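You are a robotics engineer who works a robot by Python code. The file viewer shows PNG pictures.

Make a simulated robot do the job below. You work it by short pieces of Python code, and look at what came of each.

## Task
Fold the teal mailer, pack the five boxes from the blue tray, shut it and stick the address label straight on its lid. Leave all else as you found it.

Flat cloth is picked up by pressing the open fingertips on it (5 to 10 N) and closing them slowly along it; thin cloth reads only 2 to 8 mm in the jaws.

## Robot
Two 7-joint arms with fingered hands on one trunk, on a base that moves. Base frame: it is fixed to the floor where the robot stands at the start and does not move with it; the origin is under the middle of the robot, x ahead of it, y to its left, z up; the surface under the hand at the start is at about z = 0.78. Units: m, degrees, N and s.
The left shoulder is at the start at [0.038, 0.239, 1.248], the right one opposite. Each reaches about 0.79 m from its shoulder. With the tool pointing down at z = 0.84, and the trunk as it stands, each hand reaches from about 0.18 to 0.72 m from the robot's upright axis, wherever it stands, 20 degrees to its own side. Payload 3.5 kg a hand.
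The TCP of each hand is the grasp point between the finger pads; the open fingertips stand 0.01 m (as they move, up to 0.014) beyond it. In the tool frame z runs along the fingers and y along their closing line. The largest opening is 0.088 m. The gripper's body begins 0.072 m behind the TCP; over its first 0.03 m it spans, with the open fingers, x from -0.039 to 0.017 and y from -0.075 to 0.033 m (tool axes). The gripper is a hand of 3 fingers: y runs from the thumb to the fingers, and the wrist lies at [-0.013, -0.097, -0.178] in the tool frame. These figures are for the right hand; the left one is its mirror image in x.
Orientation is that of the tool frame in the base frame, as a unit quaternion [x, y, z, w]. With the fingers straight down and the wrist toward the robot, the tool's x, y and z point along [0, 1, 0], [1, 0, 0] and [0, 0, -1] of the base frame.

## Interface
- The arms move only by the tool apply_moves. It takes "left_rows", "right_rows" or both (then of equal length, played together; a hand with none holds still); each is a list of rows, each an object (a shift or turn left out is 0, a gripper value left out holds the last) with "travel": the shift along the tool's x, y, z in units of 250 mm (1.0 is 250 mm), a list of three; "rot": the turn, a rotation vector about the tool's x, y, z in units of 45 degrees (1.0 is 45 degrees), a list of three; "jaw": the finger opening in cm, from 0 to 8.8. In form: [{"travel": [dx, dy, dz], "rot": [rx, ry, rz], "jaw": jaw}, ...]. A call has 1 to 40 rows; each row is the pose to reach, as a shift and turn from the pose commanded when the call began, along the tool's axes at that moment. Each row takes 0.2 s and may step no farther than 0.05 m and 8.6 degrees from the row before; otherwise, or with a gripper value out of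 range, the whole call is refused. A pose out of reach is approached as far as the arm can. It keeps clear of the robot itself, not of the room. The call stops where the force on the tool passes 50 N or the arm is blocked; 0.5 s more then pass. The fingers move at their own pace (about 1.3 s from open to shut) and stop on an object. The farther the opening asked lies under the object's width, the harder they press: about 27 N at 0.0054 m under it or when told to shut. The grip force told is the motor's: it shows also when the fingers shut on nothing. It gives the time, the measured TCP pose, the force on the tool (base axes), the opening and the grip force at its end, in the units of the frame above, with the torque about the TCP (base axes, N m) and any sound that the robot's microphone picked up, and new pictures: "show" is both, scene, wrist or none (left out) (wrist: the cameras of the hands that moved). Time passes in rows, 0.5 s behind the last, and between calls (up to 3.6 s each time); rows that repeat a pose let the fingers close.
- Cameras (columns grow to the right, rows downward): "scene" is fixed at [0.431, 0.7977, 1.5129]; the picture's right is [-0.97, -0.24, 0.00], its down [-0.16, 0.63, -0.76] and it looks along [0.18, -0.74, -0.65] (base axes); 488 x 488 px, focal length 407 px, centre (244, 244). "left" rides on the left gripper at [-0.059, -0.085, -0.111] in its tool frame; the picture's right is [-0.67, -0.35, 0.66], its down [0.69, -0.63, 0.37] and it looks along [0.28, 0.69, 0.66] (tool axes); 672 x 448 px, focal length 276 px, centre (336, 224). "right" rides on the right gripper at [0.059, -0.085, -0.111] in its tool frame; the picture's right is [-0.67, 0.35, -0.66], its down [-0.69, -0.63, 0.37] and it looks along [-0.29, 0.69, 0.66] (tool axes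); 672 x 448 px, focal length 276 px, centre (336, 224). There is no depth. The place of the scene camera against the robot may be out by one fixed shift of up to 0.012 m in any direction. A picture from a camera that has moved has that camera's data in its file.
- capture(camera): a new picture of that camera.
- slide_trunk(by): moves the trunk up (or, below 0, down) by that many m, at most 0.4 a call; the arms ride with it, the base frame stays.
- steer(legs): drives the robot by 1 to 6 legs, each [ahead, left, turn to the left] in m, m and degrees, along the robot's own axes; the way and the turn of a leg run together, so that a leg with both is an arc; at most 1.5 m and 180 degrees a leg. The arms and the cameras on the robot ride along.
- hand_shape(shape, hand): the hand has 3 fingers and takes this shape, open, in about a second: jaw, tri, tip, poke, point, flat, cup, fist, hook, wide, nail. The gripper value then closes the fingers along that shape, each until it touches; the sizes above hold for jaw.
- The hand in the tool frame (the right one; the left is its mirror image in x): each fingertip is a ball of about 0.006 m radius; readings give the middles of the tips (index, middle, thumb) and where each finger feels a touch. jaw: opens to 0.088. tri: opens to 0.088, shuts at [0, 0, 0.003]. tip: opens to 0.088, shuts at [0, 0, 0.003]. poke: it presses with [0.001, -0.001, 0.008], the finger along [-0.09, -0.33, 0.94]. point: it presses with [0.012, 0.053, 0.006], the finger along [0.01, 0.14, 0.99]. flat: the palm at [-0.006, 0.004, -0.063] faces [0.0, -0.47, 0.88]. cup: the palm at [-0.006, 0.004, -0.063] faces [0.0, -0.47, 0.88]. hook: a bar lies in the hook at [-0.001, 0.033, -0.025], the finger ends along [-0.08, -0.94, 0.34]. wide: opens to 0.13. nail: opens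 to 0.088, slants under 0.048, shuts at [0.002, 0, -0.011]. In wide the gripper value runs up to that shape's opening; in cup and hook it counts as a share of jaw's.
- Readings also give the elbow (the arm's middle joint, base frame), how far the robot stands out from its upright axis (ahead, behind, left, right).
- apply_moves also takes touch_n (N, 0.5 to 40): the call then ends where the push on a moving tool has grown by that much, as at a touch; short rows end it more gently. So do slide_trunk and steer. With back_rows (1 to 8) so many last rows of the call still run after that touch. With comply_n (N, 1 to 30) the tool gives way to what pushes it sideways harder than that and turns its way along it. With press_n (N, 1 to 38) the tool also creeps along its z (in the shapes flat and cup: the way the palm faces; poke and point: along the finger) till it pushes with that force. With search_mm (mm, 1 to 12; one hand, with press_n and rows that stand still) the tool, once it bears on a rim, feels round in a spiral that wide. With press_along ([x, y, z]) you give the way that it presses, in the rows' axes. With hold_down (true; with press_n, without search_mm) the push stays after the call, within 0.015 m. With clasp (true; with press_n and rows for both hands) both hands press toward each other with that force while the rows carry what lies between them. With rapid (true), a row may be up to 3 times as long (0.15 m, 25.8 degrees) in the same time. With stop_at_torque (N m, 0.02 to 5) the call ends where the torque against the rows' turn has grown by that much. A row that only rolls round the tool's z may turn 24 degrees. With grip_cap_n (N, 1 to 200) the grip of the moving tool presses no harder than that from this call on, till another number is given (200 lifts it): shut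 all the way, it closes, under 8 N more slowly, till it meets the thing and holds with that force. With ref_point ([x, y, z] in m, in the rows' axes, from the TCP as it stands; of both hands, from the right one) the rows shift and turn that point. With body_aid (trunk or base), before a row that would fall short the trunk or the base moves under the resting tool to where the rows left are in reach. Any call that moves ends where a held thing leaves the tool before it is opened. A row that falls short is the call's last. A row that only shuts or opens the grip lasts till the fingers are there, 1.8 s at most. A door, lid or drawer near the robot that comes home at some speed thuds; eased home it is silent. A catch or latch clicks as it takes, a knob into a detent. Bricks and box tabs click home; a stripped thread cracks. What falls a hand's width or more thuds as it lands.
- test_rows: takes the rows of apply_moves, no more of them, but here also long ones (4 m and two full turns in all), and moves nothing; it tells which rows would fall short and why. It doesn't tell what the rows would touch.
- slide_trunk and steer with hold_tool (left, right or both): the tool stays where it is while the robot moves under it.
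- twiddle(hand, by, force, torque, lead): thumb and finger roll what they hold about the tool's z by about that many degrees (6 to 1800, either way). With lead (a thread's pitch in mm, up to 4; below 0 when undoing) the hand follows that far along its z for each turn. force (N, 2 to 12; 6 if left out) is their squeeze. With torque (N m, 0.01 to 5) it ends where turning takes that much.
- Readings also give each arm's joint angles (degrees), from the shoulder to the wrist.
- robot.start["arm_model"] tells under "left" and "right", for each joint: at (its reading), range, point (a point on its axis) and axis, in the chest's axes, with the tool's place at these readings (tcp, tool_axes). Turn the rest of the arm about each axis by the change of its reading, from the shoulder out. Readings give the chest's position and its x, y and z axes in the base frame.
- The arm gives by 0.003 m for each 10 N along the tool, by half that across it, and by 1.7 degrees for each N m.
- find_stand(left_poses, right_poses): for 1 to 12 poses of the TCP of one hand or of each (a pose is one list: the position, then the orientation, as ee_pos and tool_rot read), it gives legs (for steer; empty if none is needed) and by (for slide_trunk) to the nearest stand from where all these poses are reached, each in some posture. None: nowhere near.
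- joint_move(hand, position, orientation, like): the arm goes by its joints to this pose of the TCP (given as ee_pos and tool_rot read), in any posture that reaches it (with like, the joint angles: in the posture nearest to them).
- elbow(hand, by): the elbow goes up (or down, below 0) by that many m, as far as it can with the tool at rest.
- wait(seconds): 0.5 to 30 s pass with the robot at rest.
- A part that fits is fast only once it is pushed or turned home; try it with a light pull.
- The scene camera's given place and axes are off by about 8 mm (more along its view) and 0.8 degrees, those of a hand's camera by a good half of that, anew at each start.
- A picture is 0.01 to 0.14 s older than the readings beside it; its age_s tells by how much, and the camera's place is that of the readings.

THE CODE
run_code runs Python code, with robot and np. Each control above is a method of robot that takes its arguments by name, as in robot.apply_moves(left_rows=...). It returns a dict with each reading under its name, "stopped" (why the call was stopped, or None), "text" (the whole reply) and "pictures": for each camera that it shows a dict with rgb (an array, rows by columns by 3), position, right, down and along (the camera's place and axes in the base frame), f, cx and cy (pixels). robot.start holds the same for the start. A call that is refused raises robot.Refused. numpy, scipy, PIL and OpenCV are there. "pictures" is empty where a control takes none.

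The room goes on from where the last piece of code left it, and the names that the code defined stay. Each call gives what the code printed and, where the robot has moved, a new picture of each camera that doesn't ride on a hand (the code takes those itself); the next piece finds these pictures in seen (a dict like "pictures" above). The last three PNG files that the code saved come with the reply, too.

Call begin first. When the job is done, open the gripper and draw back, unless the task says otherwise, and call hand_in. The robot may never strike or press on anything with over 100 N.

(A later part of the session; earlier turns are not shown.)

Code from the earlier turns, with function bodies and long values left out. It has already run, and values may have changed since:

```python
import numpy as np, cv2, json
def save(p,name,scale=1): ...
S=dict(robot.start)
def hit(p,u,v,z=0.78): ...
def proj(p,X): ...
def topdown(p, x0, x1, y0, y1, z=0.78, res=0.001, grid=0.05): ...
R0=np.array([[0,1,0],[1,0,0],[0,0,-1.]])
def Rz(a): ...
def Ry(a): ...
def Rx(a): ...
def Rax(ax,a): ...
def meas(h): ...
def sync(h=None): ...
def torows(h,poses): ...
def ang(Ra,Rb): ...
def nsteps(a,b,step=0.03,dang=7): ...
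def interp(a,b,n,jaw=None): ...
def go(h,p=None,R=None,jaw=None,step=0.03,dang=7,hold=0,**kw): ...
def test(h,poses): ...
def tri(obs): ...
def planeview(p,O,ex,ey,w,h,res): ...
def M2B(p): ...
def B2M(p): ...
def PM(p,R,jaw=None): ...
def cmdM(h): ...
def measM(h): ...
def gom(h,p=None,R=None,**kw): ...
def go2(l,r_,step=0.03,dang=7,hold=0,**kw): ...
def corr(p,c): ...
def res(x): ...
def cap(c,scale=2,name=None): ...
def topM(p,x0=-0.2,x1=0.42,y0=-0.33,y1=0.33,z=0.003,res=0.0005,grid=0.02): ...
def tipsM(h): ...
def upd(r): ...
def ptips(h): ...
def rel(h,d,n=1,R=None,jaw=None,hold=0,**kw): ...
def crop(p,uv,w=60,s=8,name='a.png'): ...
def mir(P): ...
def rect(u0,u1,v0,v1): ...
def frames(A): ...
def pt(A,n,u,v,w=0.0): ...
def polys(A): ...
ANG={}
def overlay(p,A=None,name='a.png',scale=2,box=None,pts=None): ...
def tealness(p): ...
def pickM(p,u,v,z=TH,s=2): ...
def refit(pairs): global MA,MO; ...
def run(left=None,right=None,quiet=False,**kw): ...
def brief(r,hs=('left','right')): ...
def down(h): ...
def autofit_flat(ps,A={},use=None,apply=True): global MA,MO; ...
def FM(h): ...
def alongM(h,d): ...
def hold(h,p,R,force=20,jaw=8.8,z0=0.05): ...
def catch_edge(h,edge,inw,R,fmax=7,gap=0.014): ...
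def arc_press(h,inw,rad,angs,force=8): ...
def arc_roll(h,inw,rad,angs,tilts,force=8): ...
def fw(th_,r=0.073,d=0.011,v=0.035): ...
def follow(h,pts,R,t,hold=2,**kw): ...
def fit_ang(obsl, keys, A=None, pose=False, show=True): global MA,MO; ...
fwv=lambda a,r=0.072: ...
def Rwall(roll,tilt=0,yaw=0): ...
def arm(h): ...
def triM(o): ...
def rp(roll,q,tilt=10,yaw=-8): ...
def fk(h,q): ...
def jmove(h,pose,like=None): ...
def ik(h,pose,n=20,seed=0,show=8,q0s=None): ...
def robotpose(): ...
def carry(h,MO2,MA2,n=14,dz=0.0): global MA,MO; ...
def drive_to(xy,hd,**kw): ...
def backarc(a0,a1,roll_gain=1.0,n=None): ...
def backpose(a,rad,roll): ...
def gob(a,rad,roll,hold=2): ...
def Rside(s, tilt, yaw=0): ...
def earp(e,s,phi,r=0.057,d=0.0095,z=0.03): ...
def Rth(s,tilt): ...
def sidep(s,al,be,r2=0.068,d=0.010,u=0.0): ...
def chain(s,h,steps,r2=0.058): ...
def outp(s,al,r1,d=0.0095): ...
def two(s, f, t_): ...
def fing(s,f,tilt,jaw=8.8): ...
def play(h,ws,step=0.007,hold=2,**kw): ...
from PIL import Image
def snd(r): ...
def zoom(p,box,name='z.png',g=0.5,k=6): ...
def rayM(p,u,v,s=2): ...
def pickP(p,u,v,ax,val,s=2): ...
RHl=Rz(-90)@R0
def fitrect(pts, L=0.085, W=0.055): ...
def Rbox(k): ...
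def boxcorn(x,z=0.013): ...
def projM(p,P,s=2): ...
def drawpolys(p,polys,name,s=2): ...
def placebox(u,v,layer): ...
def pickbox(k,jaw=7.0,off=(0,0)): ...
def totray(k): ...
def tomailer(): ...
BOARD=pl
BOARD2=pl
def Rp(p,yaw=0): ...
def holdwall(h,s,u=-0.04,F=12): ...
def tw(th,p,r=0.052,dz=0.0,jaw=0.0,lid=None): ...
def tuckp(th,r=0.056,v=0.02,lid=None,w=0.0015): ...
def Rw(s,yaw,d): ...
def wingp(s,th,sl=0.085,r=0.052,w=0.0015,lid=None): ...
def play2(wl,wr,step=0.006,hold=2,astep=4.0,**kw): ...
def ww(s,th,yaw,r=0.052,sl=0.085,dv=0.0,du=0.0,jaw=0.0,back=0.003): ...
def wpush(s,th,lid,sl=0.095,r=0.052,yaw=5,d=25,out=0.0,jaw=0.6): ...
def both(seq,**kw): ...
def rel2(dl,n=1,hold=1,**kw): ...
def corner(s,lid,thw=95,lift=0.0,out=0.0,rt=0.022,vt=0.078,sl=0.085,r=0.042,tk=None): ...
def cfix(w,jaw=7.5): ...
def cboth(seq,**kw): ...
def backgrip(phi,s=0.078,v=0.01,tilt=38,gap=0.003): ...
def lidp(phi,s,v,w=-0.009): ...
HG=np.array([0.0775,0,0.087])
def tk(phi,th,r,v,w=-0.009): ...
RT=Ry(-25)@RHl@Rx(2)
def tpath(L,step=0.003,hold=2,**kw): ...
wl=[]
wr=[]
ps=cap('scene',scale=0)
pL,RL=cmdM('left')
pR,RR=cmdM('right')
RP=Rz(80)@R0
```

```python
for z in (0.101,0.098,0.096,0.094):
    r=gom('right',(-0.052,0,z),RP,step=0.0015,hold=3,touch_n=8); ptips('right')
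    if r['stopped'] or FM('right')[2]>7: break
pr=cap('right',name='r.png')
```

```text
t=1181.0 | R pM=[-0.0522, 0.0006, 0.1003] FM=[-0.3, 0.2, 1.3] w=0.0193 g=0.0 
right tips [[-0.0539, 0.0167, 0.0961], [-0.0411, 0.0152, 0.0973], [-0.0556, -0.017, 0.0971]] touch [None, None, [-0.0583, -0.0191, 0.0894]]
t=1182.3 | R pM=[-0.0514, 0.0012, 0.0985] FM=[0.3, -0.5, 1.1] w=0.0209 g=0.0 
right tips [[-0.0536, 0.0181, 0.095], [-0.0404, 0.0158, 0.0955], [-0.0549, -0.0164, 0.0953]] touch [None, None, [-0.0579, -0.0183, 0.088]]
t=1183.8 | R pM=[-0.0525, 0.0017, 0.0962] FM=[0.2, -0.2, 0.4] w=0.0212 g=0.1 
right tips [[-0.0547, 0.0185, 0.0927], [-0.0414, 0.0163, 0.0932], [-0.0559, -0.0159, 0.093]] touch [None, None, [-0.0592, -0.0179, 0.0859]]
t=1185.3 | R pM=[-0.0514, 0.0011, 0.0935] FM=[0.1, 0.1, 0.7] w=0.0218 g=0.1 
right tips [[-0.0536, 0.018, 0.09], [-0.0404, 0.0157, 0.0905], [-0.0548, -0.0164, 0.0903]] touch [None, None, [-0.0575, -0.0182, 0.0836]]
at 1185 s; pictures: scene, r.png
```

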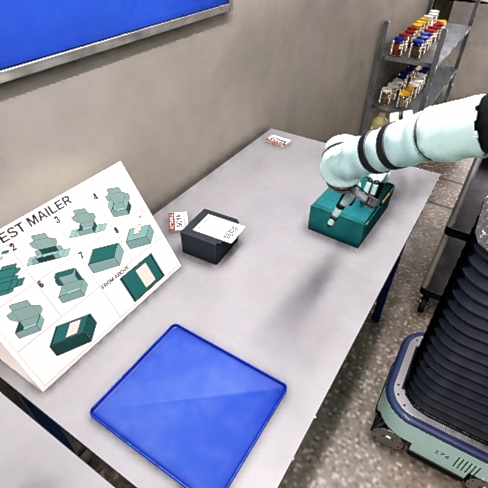

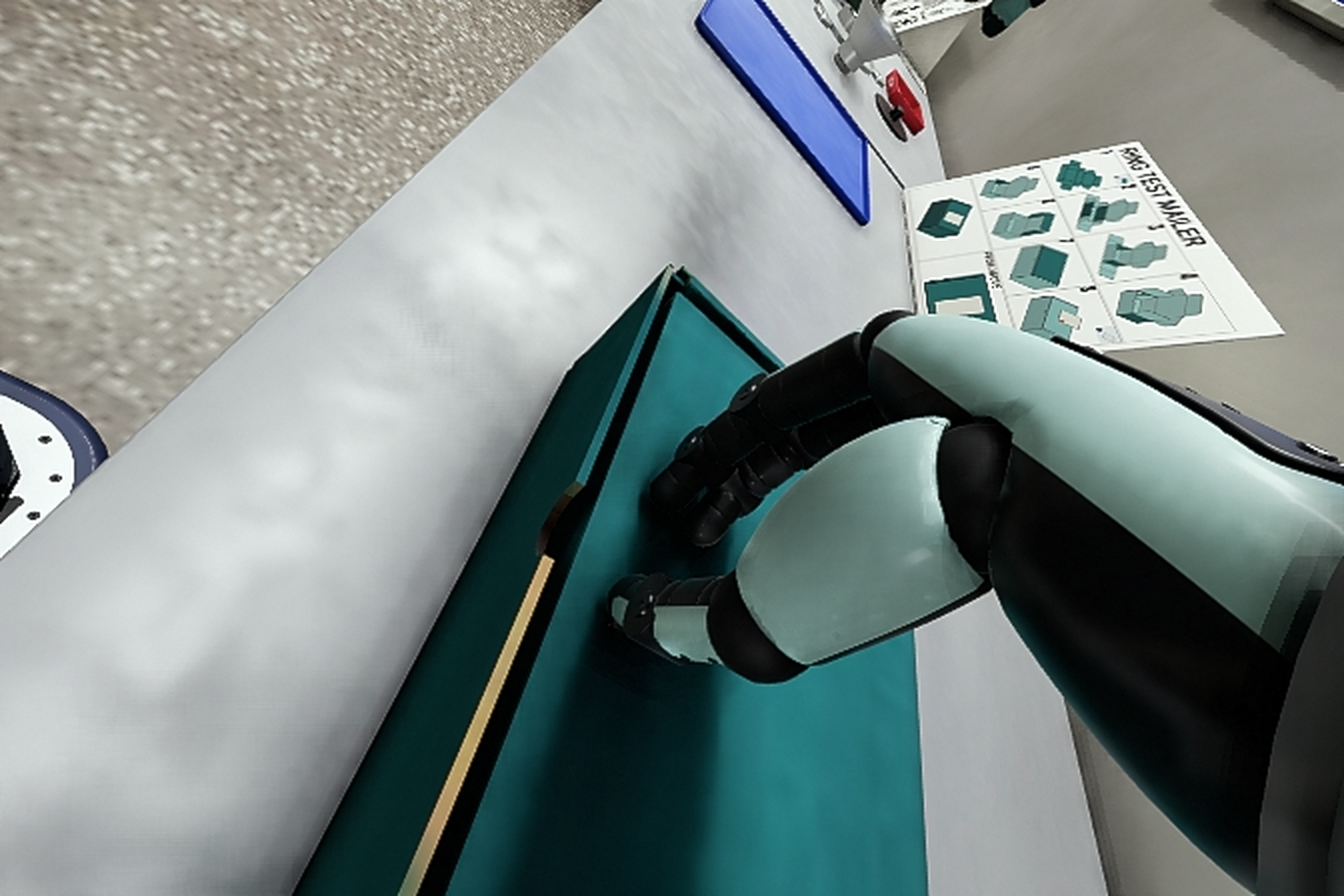

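```python
for z in (0.097,0.101,0.106):
    r=gom('right',(-0.052,0,z),RP,step=0.002,hold=2); ptips('right')
r=gom('right',(-0.052,0,0.13),RP,step=0.008,hold=2)
pr=cap('right',name='r.png')
r=gom('right',(-0.03,-0.2,0.2),Rz(80)@R0@Rx(-15),hold=2)
pr2=cap('right',name='r2.png')
```

```text
t=1186.2 | R pM=[-0.0506, -0.0002, 0.0979] FM=[0.1, 0.3, -0.4] w=0.0200 g=0.0 
right tips [[-0.0528, 0.0167, 0.0944], [-0.0395, 0.0144, 0.0949], [-0.054, -0.0177, 0.0947]] touch None
t=1187.1 | R pM=[-0.0515, -0.0001, 0.1009] FM=[-0.2, -0.4, -0.2] w=0.0200 g=0.0 
right tips [[-0.0537, 0.0167, 0.0974], [-0.0405, 0.0145, 0.0979], [-0.055, -0.0177, 0.0977]] touch None
t=1188.2 | R pM=[-0.0519, 0.0009, 0.1042] FM=[-0.2, 0.2, -0.0] w=0.0200 g=0.1 
right tips [[-0.0542, 0.0177, 0.1005], [-0.0409, 0.0155, 0.1012], [-0.0553, -0.0167, 0.1012]] touch None
t=1189.5 | R pM=[-0.0536, -0.0005, 0.1281] FM=[0.1, -0.1, -0.0] w=0.0200 g=0.0 
t=1191.8 | R pM=[-0.03, -0.2, 0.2013] FM=[-0.2, -0.3, 0.1] w=0.0200 g=0.1
at 1192 s; pictures: scene, r.png, r2.png
```

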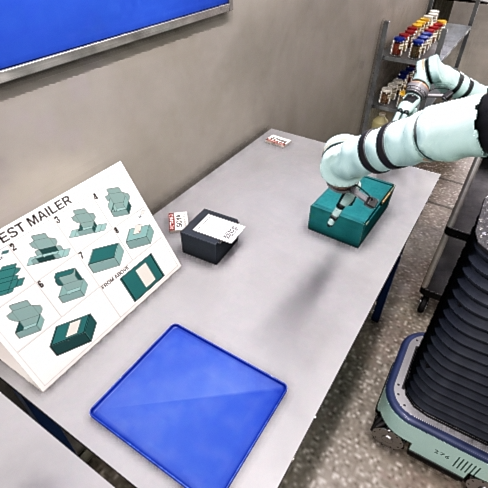

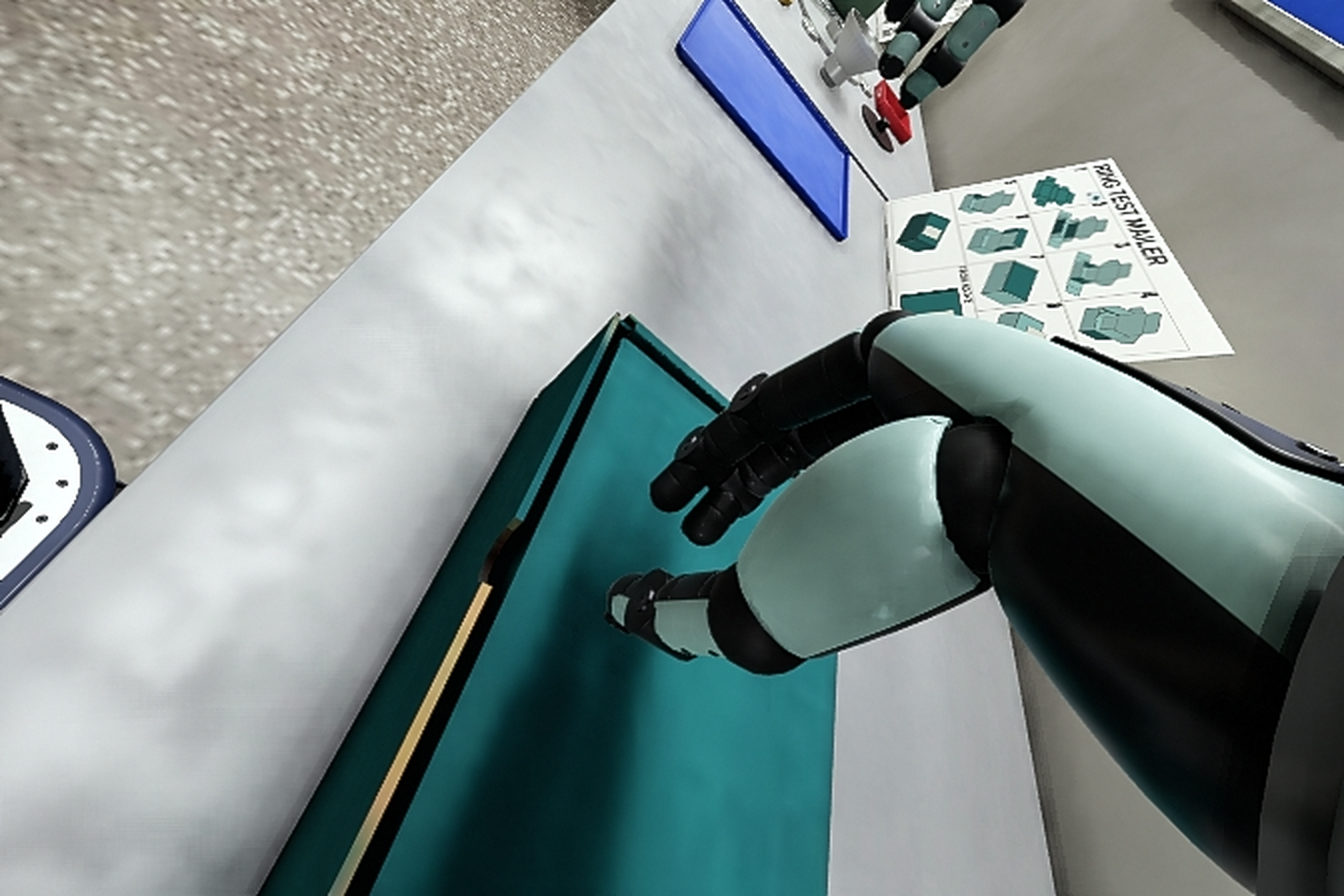

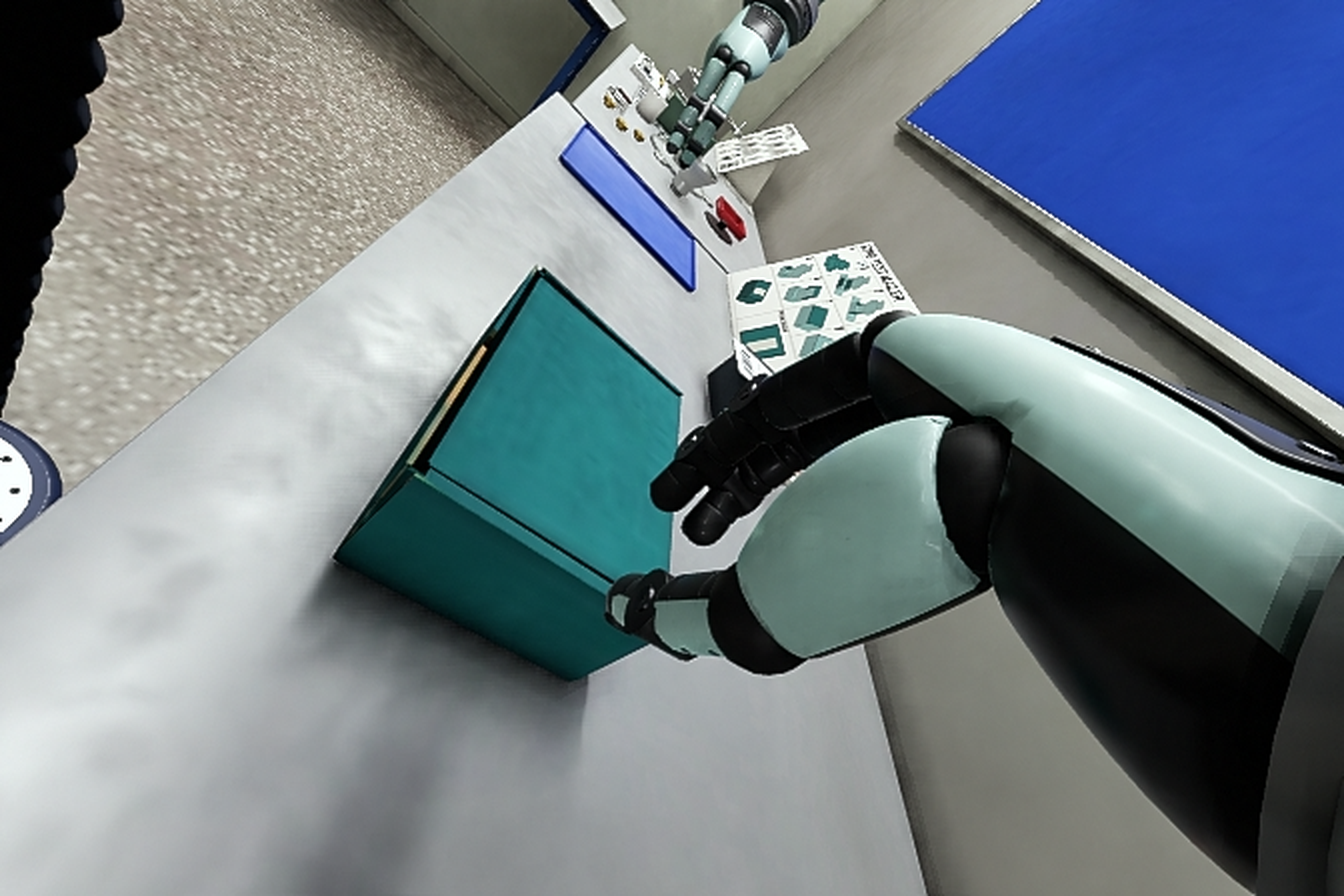

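```python
save(BOARD,'b1.png',2); save(BOARD2,'b2.png',2); print(robotpose())
ps=cap('scene',scale=0); zoom(ps,(160,195,260,280),'c.png',g=0.7,k=10)
```

```text
(array([-0.1293, -0.0857,  0.7805]), -18.3)
at 1192 s; pictures: b1.png, b2.png, c.png
```

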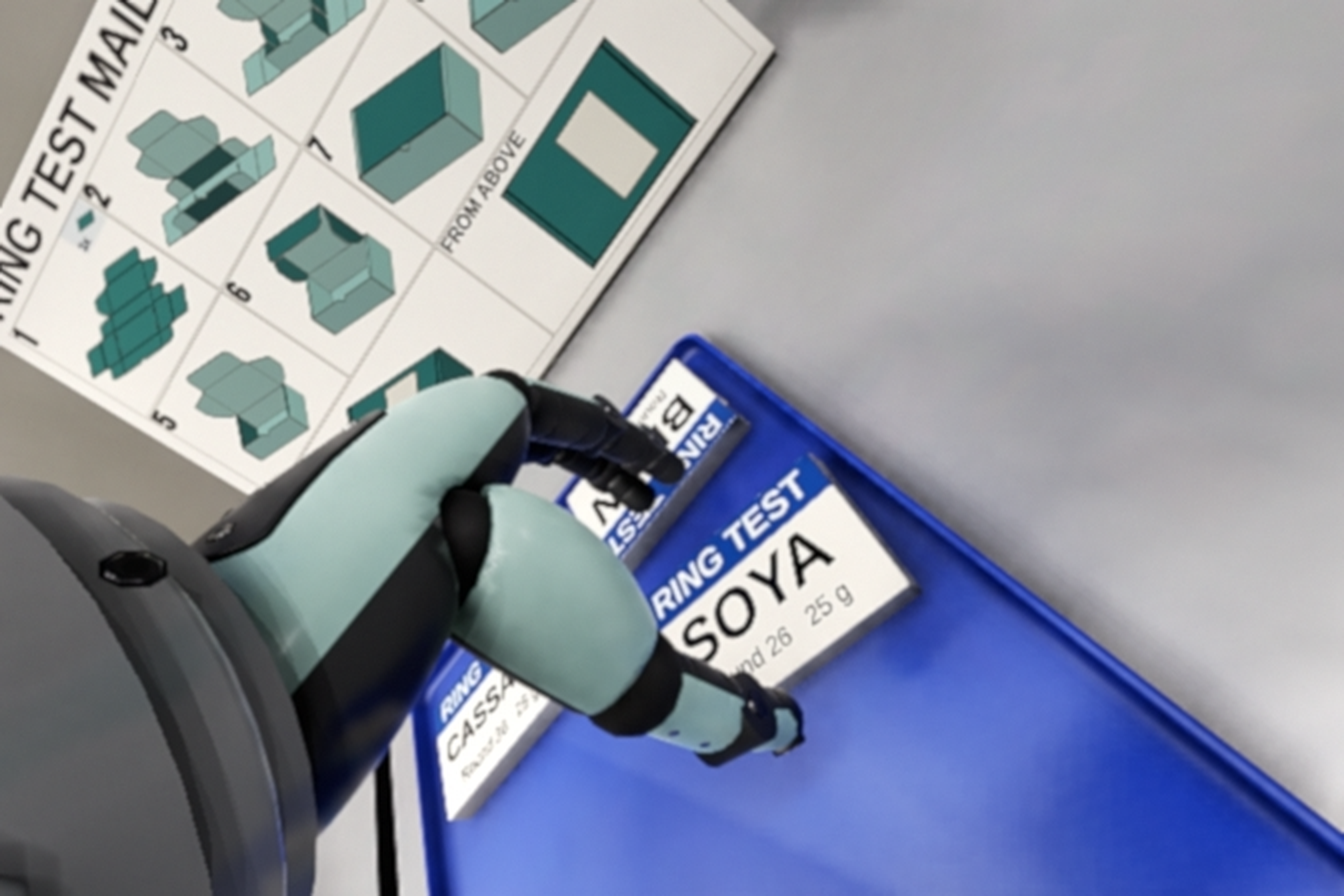

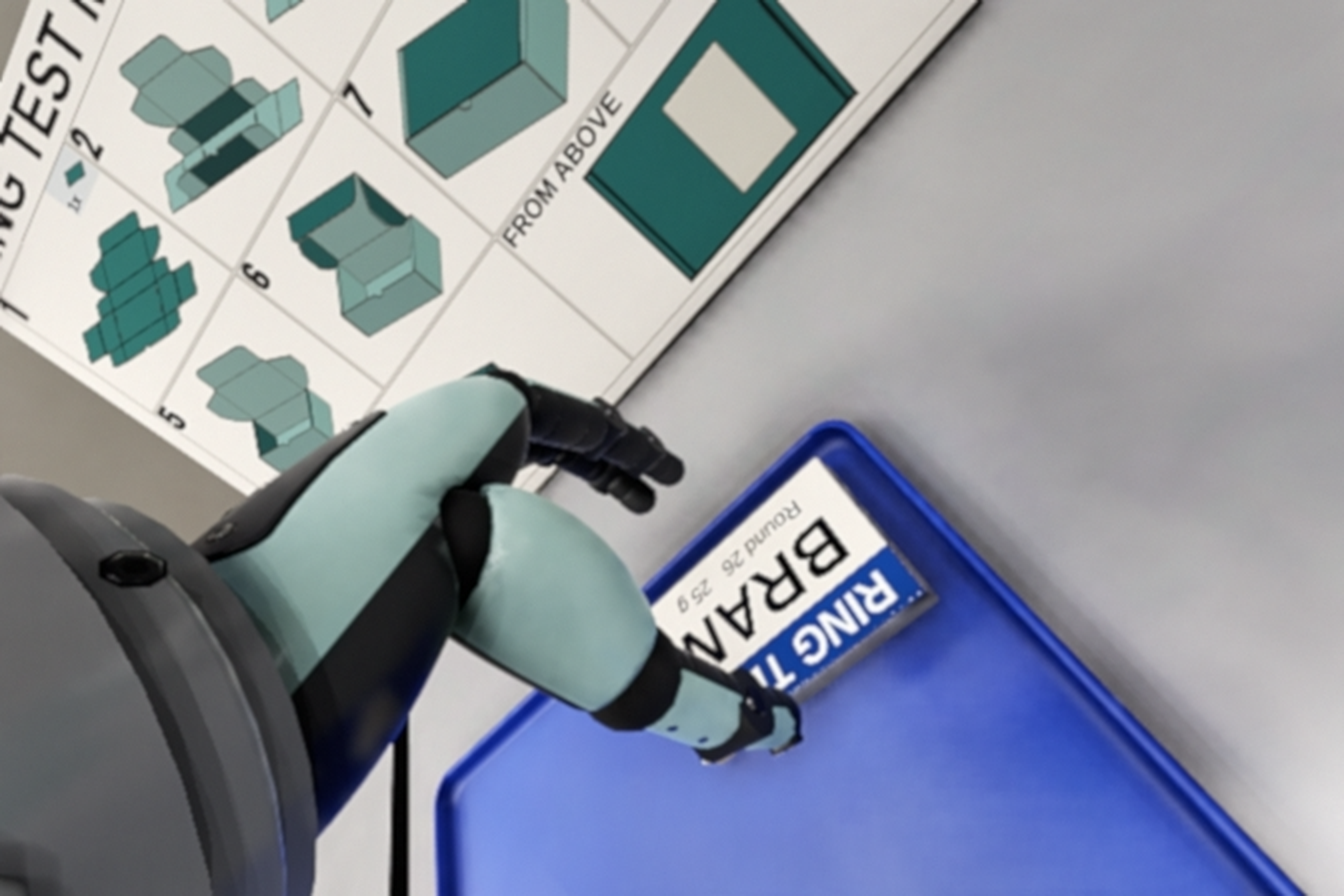

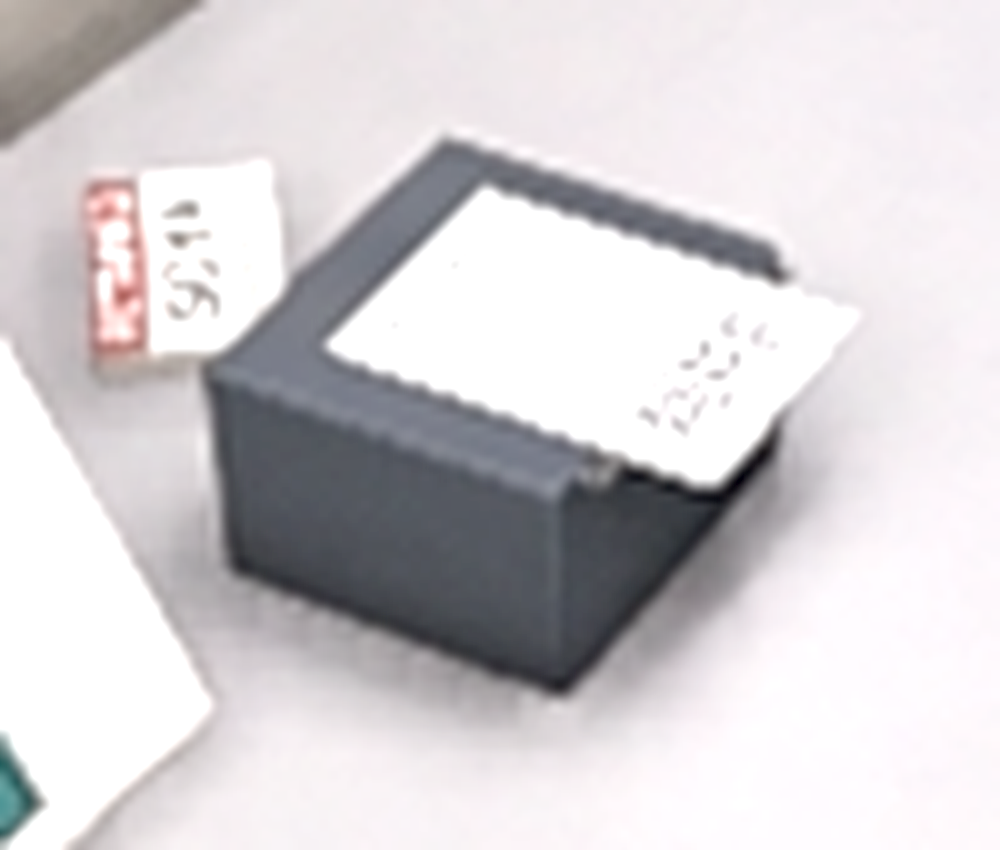

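```python
gom('right',(-0.04,-0.22,0.25),Rz(30)@R0,quiet=True)
try:
    jmove('left',PM((-0.03,0.28,0.25),Rp(30,0),8.8),like=[40,20,-15,115,60,-140,85])
except robot.Refused as e: print(e)
print(robotpose())
```

```text
t=1196.9 | L pM=[-0.0296, 0.2806, 0.2497] FM=[-0.4, -1.0, -0.5] w=0.0825 g=0.0 
left joints [17.4, 72.6, -10.3, 137.8, 43.8, -72.8, 80.5] elbow [-0.4    0.494  0.303] wrist [-0.202  0.294  0.356]
(array([-0.1294, -0.0857,  0.7805]), -18.3)
at 1197 s; pictures: scene
```

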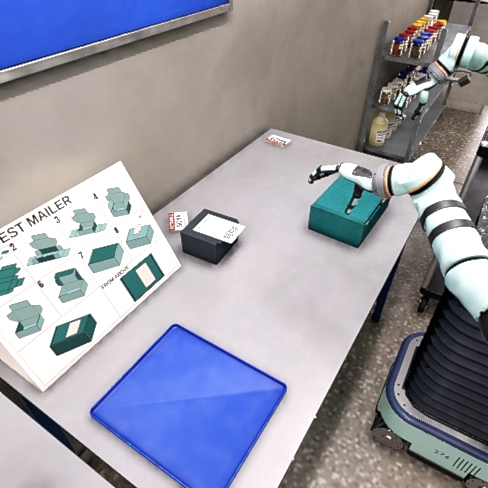

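```python
xy=M2B([-0.43,0.22,0])[:2]; print(xy, 0.243-xy@np.array([0.948,-0.317]))
drive_to(xy,-18.8)
print(measM('left')[0],measM('right')[0])
ps=cap('scene',scale=0)
for nm,(a,b) in {'lab BL':(327,345),'lab BR':(486,185),'lab FR':(862,313),'lab FL':(712,489)}.items():
    print(nm,pickP(ps,(160+a/10)*2,(195+b/10)*2,2,0.08))
for nm,(a,b) in {'BL':(232,568),'FL':(562,693),'FR':(783,460)}.items():
    print(nm,pickP(ps,(160+a/10)*2,(195+b/10)*2,2,0.0))
```

```text
[0.01909738 0.12255676] 0.26374617139915846
t=1199.2 | L pM=[0.0343, 0.5288, 0.249] FM=[-0.0, -0.2, 0.6] w=0.0825 g=0.1 | R pM=[0.0244, 0.0275, 0.2505] FM=[0.1, 1.4, -0.8] w=0.0200 g=0.0 
[0.0202, 0.1192, -18.8] [-0.428  0.217  0.   ]
[0.03427773 0.5287593  0.249     ] [0.02440561 0.02750089 0.2505    ]
lab BL [0.2832 0.3871 0.08  ]
lab BR [0.2931 0.3089 0.08  ]
lab FR [0.1784 0.2966 0.08  ]
lab FL [0.1689 0.3762 0.08  ]
BL [0.3113 0.4023 0.    ]
FL [0.2084 0.39   0.    ]
FR [0.2158 0.2792 0.    ]
at 1199 s; pictures: scene
```

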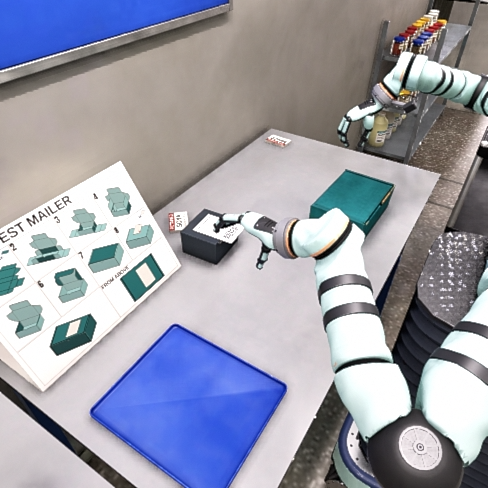

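```python
Ra=Rz(70)@R0; Rb=Rz(20)@R0@Rx(-10)
test('right',[PM((0.2,0.2,0.19),Ra,2.0),PM((0.14,0.22,0.19),Rb,2.0)])
r=gom('right',(0.2,0.22,0.19),Ra,hold=2); LA=cap('right',name='a.png')
r=gom('right',(0.14,0.22,0.17),Rb,hold=2); LB=cap('right',name='b.png')
```

```text
every row is in reach
right fingertips at the last pose, as now bent (base frame): [[0.566, -0.081, 0.971], [0.565, -0.095, 0.971], [0.533, -0.085, 0.965]]
t=1201.7 | R pM=[0.1993, 0.2188, 0.1902] FM=[0.6, 0.1, -0.3] w=0.0200 g=0.0 
t=1203.9 | R pM=[0.1397, 0.2185, 0.172] FM=[-0.1, -0.8, 0.2] w=0.0200 g=0.0
at 1204 s; pictures: scene, a.png, b.png
```

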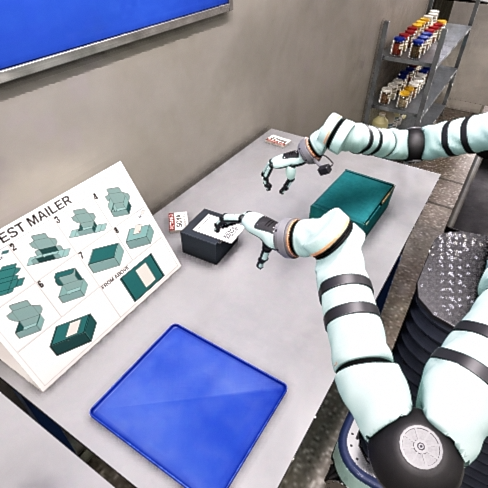

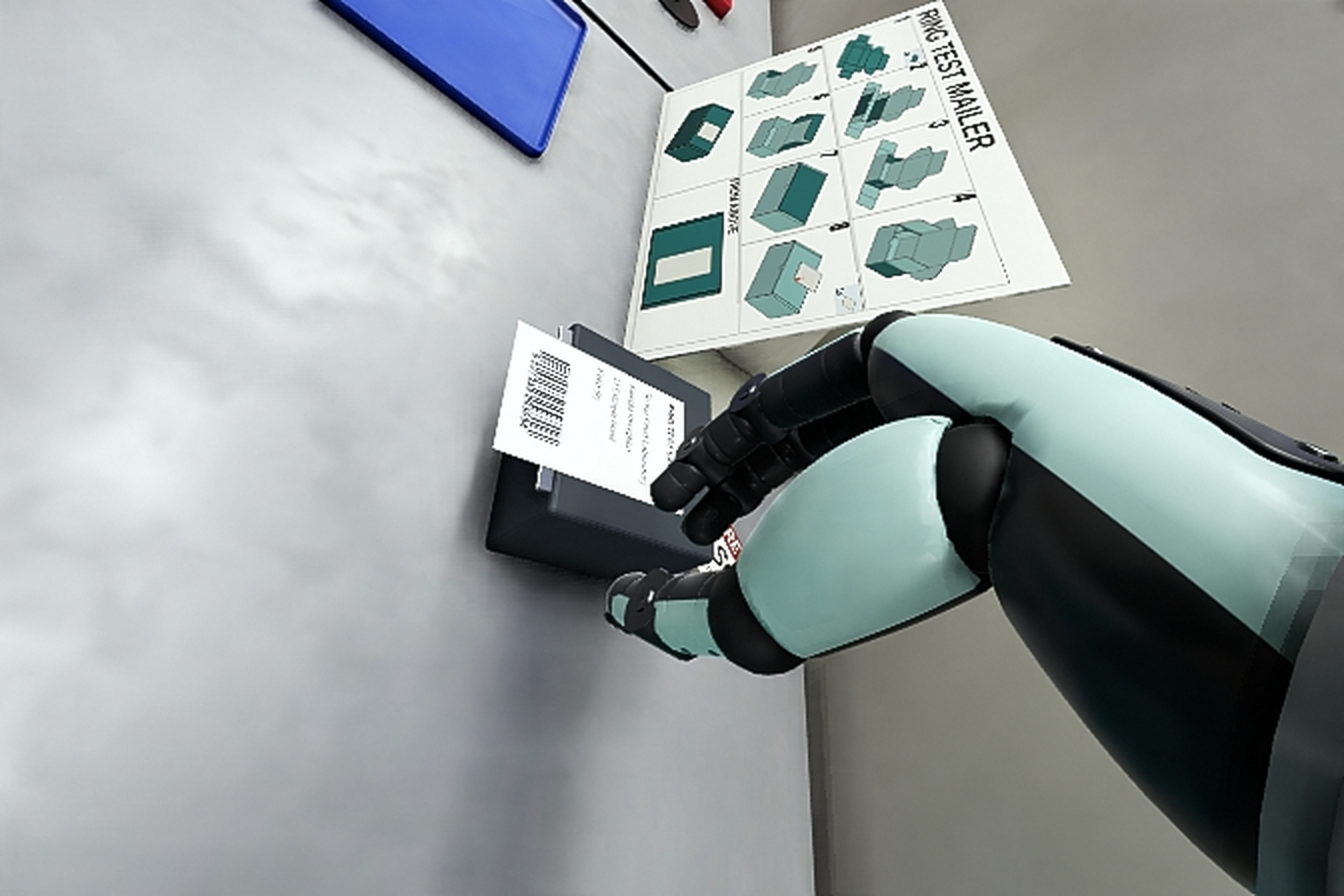

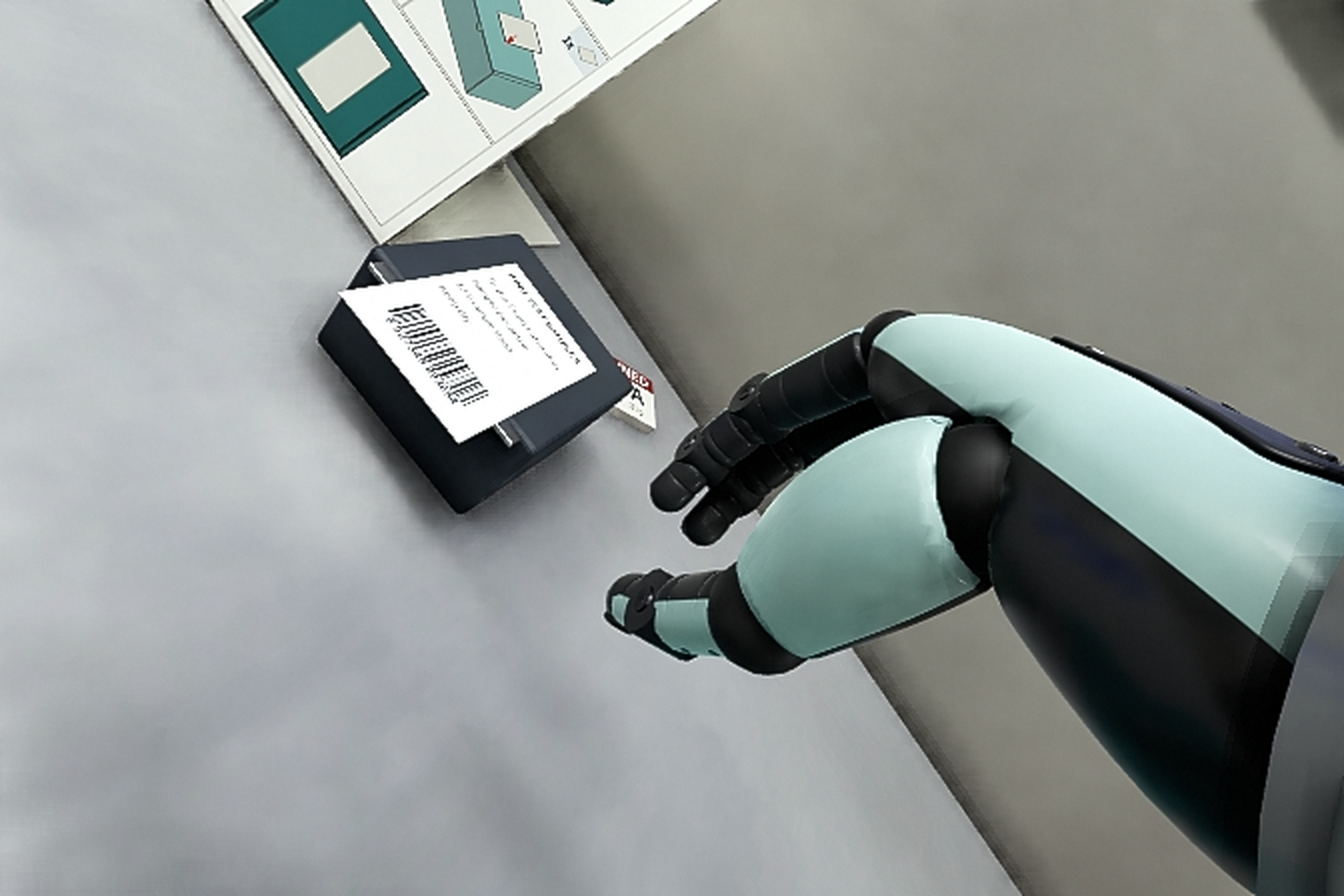

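```python
FLc=triM([(LA,518,320),(LB,339,292)]); FRc=triM([(LA,492,447),(LB,458,443)]); BLc=triM([(LA,684,403),(LB,516,263)])
print(pickP(LB,596,371,2,BLc[2]))
print('bar',triM([(LA,538,489),(LB,511,446)]),triM([(LA,560,327),(LB,371,264)]))
print('stand top FR,FL',triM([(LA,549,513),(LB,531,456)]),triM([(LA,572,323),(LB,377,246)]),'bottom FR',triM([(LA,486,548),(LB,459,515)]))
Rc=Rz(35)@R0@Rx(-10)
t=test('right',[PM((0.17,0.36,0.2),Rc,2.0)])
if 'every row' in t['text']:
    gom('right',(0.14,0.22,0.21),Rb,quiet=True); r=gom('right',(0.17,0.36,0.21),Rc,hold=2); LC=cap('right',name='a.png')
```

```text
[0.1729 0.3657 0.0801] [array([ 0.4, -0.4]), array([-0.1,  0.8])]
[0.1803 0.2917 0.0798] [array([ 0.4, -0.3]), array([-0.1,  0.6])]
[0.2855 0.3775 0.08  ] [array([ 0.2, -0.2]), array([-0.1,  0.4])]
[0.2921 0.3028 0.08  ]
[0.2072 0.2829 0.0766] [array([0., 0.]), array([-0.,  0.])]
[0.1959 0.3792 0.0787] [array([ 0.6, -0.6]), array([-0.2,  1.1])]
bar [0.20721451 0.28291551 0.07658357] [0.19585264 0.37915871 0.07866549]
[0.2167 0.2752 0.0739] [array([ 0.1, -0.1]), array([-0. ,  0.2])]
[0.2013 0.3854 0.0812] [array([ 1.2, -1.1]), array([-0.3,  2.2])]
[0.216 0.275 0.007] [array([ 0.2, -0.1]), array([-0. ,  0.2])]
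stand top FR,FL [0.21666962 0.2752377  0.07392847] [0.20130874 0.38538947 0.08123357] bottom FR [0.21595816 0.27496953 0.00702038]
every row is in reach
right fingertips at the last pose, as now bent (base frame): [[0.644, 0.044, 0.98], [0.647, 0.031, 0.98], [0.613, 0.032, 0.974]]
t=1206.4 | R pM=[0.1699, 0.36, 0.2093] FM=[0.3, 0.3, 0.1] w=0.0199 g=0.0
at 1206 s; pictures: scene, a.png
```

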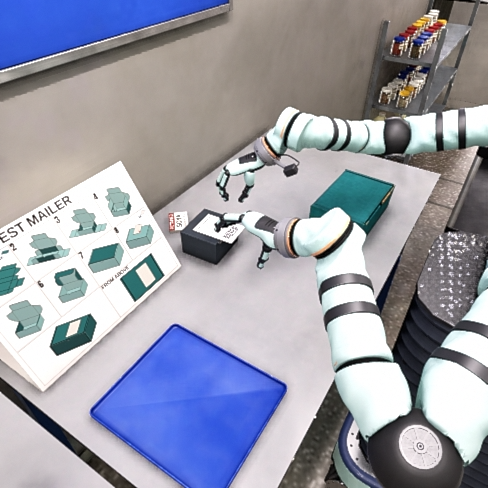

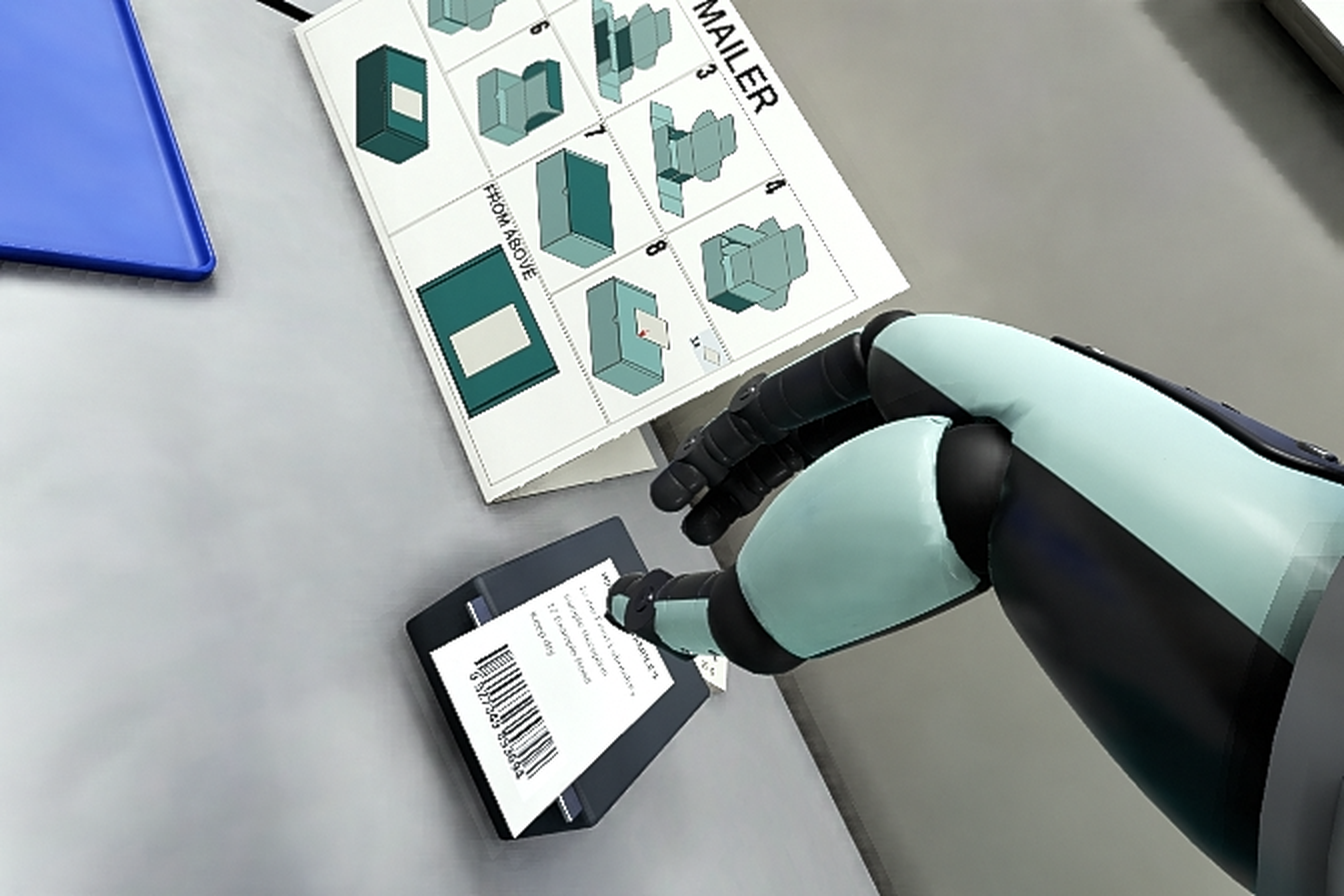

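```python
def rect(p,quad,W=0.241,H=0.158,k=3000,m=0.03):
    src=np.float32(quad)/2-0.5; dst=np.float32([[m,m],[m+W,m],[m+W,m+H],[m,m+H]])*k
    Hm=cv2.getPerspectiveTransform(src,dst)
    return cv2.warpPerspective(p['rgb'],Hm,(int((W+2*m)*k),int((H+2*m)*k)),flags=cv2.INTER_CUBIC)
a=rect(LC,[(501,244),(559,372),(470,417),(417,289)]); b=rect(BOARD,[(503,194),(603,39),(695,122),(594,267)])
Image.fromarray(np.hstack([a,b])).save('a.png')
for im in (a,b):
    g=im.astype(float); dark=(g[...,0]<130)
    row=dark[300:350].mean(0)>0.5; xs=np.where(np.diff(row.astype(int))!=0)[0]
    col=dark[:,480:540].mean(1)>0.5; ys=np.where(np.diff(col.astype(int))!=0)[0]
    print(np.round(xs/3000-0.03-0.1205,4),np.round(ys/3000-0.03-0.079,4))
zoom(LC,(165,10,345,210),'z.png',g=1,k=5)
print([pickP(LC,x,y,2,0.08) for x,y in ((431,652),(514,837),(674,682),(610,558))])
```

```text
[-0.1218 -0.0182  0.0585  0.1225] [-0.0797 -0.0577  0.0593  0.0807  0.1077]
[-0.1238 -0.0195  0.0598  0.1232] [-0.0797 -0.059   0.0607  0.0807  0.1083]
[array([0.172, 0.369, 0.08 ]), array([0.1793, 0.2949, 0.08  ]), array([0.2914, 0.3059, 0.08  ]), array([0.2835, 0.3803, 0.08  ])]
at 1206 s; pictures: a.png, z.png
```

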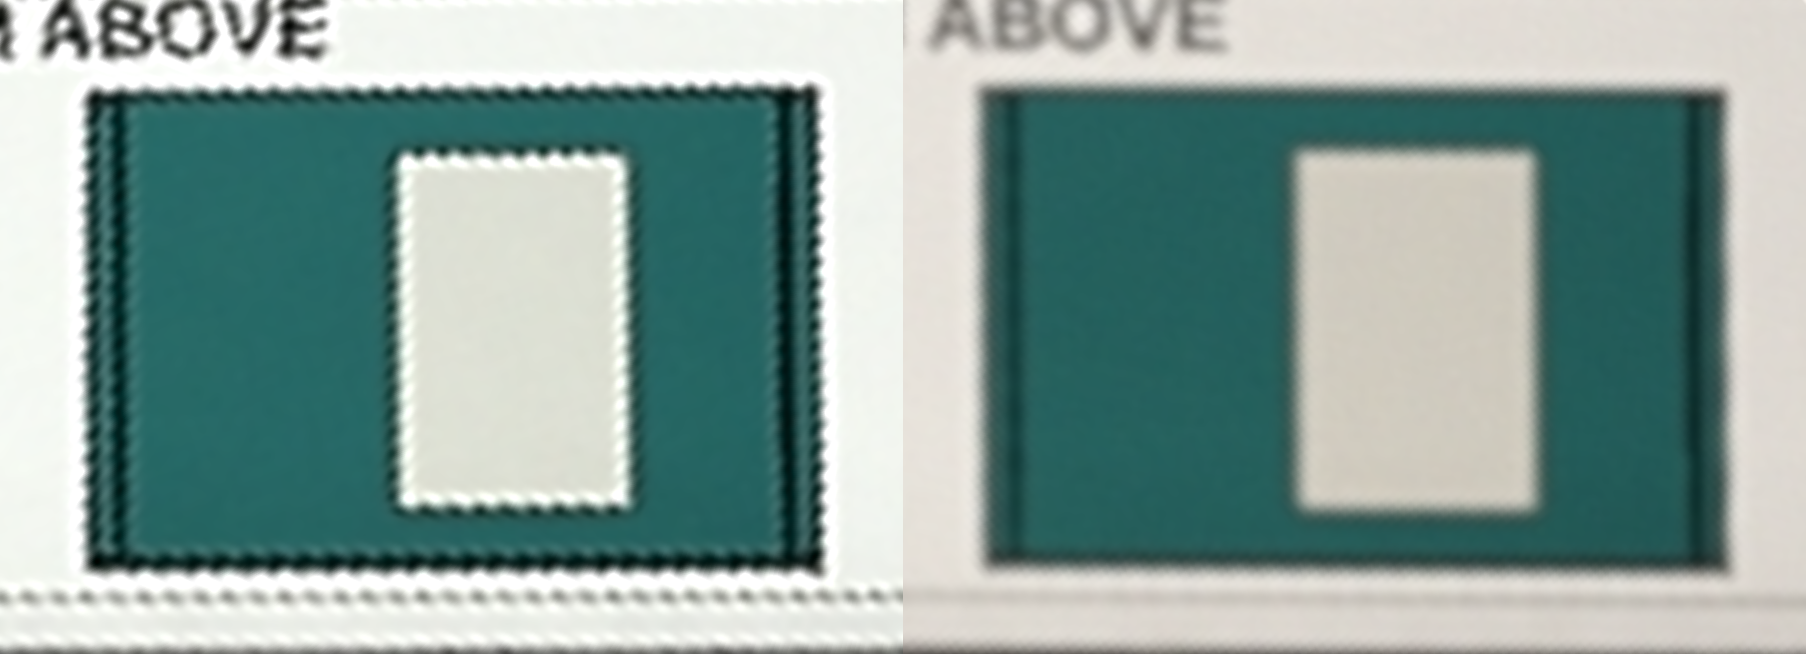

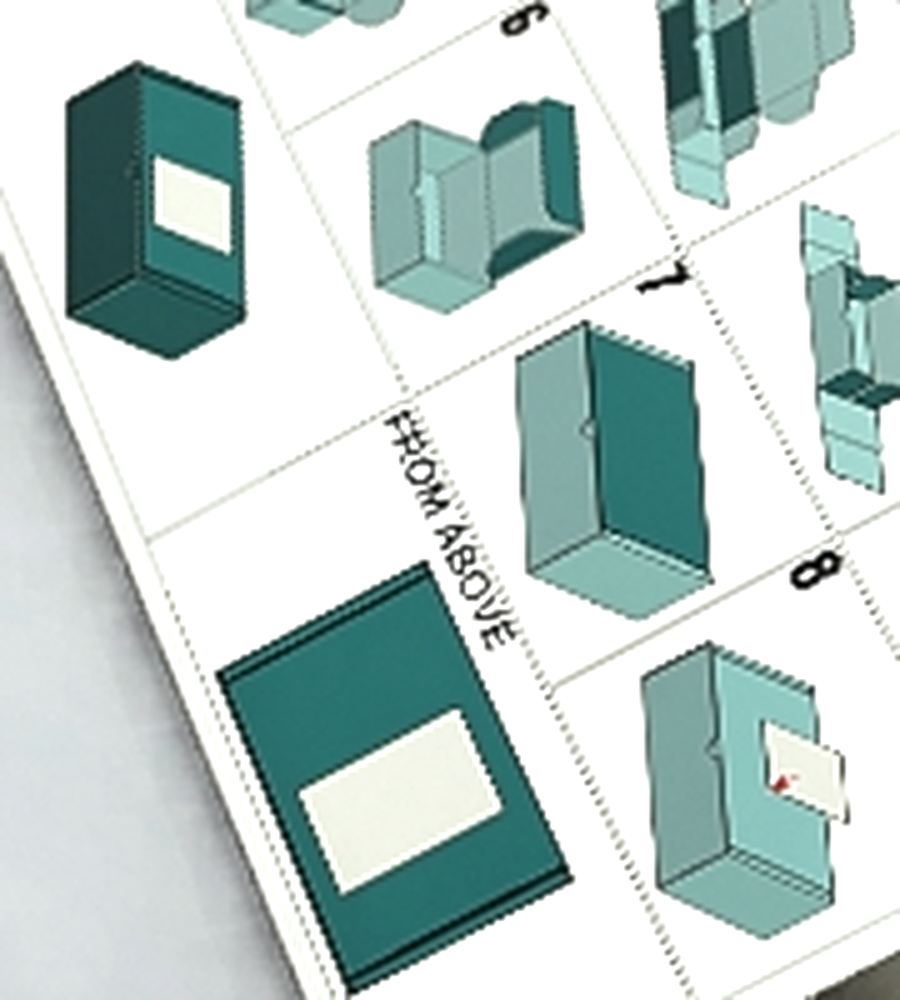

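```python
gom('right',(0.17,0.16,0.19),Rz(80)@R0@Rx(-15),quiet=True)
LY=5.9; e1=Rz(LY)@np.array([1.,0,0]); LFE=np.array([0.1762,0.330,0.080])
RLb=Rp(65,LY)
def pinchp(R,c): return np.asarray(c,float)-R@np.array([0.001,-0.0005,0.003])
PP=pinchp(RLb,LFE+0.012*e1); print(PP)
print('wrist',PP+RLb@[0.013,-0.097,-0.178],'cam',PP+RLb@[-0.059,-0.085,-0.111])
test('left',[PM((0.08,0.33,0.2),RLb,3.0),PM(PP-0.05*e1,RLb,3.0),PM(PP,RLb,3.0),PM(PP+[-0.02,0,0.08],RLb,3.0)])
```

```text
[0.1857449  0.32998104 0.08172101]
wrist [-0.01683646  0.32211553  0.0690352 ] cam [0.05601012 0.25726006 0.05159547]
every row is in reach
left fingertips at the last pose, as now bent (base frame): [[0.634, -0.004, 0.987], [0.639, 0.009, 0.986], [0.594, 0.012, 0.897]]
at 1208 s; pictures: scene
```

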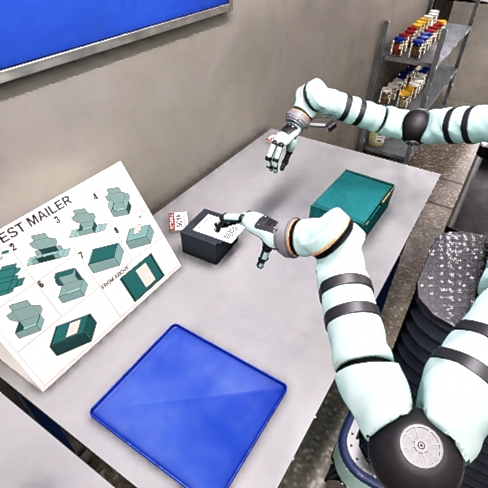

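```python
gom('left',(0.08,0.36,0.2),RLb,jaw=3.0,quiet=True); arm('left')
r=gom('left',PP-0.04*e1+[0,0,0.04],RLb,jaw=3.0,step=0.02,hold=1); arm('left')
r=gom('left',PP-0.04*e1,RLb,jaw=3.0,step=0.008,hold=2,touch_n=4); arm('left'); ptips('left')
pr=cap('right',name='r.png'); pl=cap('left',name='l.png')
```

```text
left joints [24.4, 29.4, -46.0, 119.0, -40.7, -74.8, 99.0] elbow [-0.281  0.585  0.134] wrist [-0.122  0.349  0.188]
t=1212.3 | L pM=[0.1455, 0.3233, 0.1215] FM=[0.3, -0.2, -0.3] w=0.0316 g=0.1 
left joints [31.5, 20.4, -49.8, 90.9, -53.2, -69.5, 115.9] elbow [-0.245  0.537  0.137] wrist [-0.057  0.315  0.108]
t=1214.4 | L pM=[0.1455, 0.3266, 0.0832] FM=[-0.2, 0.7, 0.0] w=0.0316 g=0.0 
left joints [30.7, 19.0, -51.4, 83.2, -59.4, -68.8, 124.3] elbow [-0.252  0.528  0.127] wrist [-0.057  0.32   0.07 ]
left tips [[0.1579, 0.3226, 0.1007], [0.1564, 0.3363, 0.1015], [0.1383, 0.326, 0.0635]] touch None
at 1214 s; pictures: scene, r.png, l.png
```

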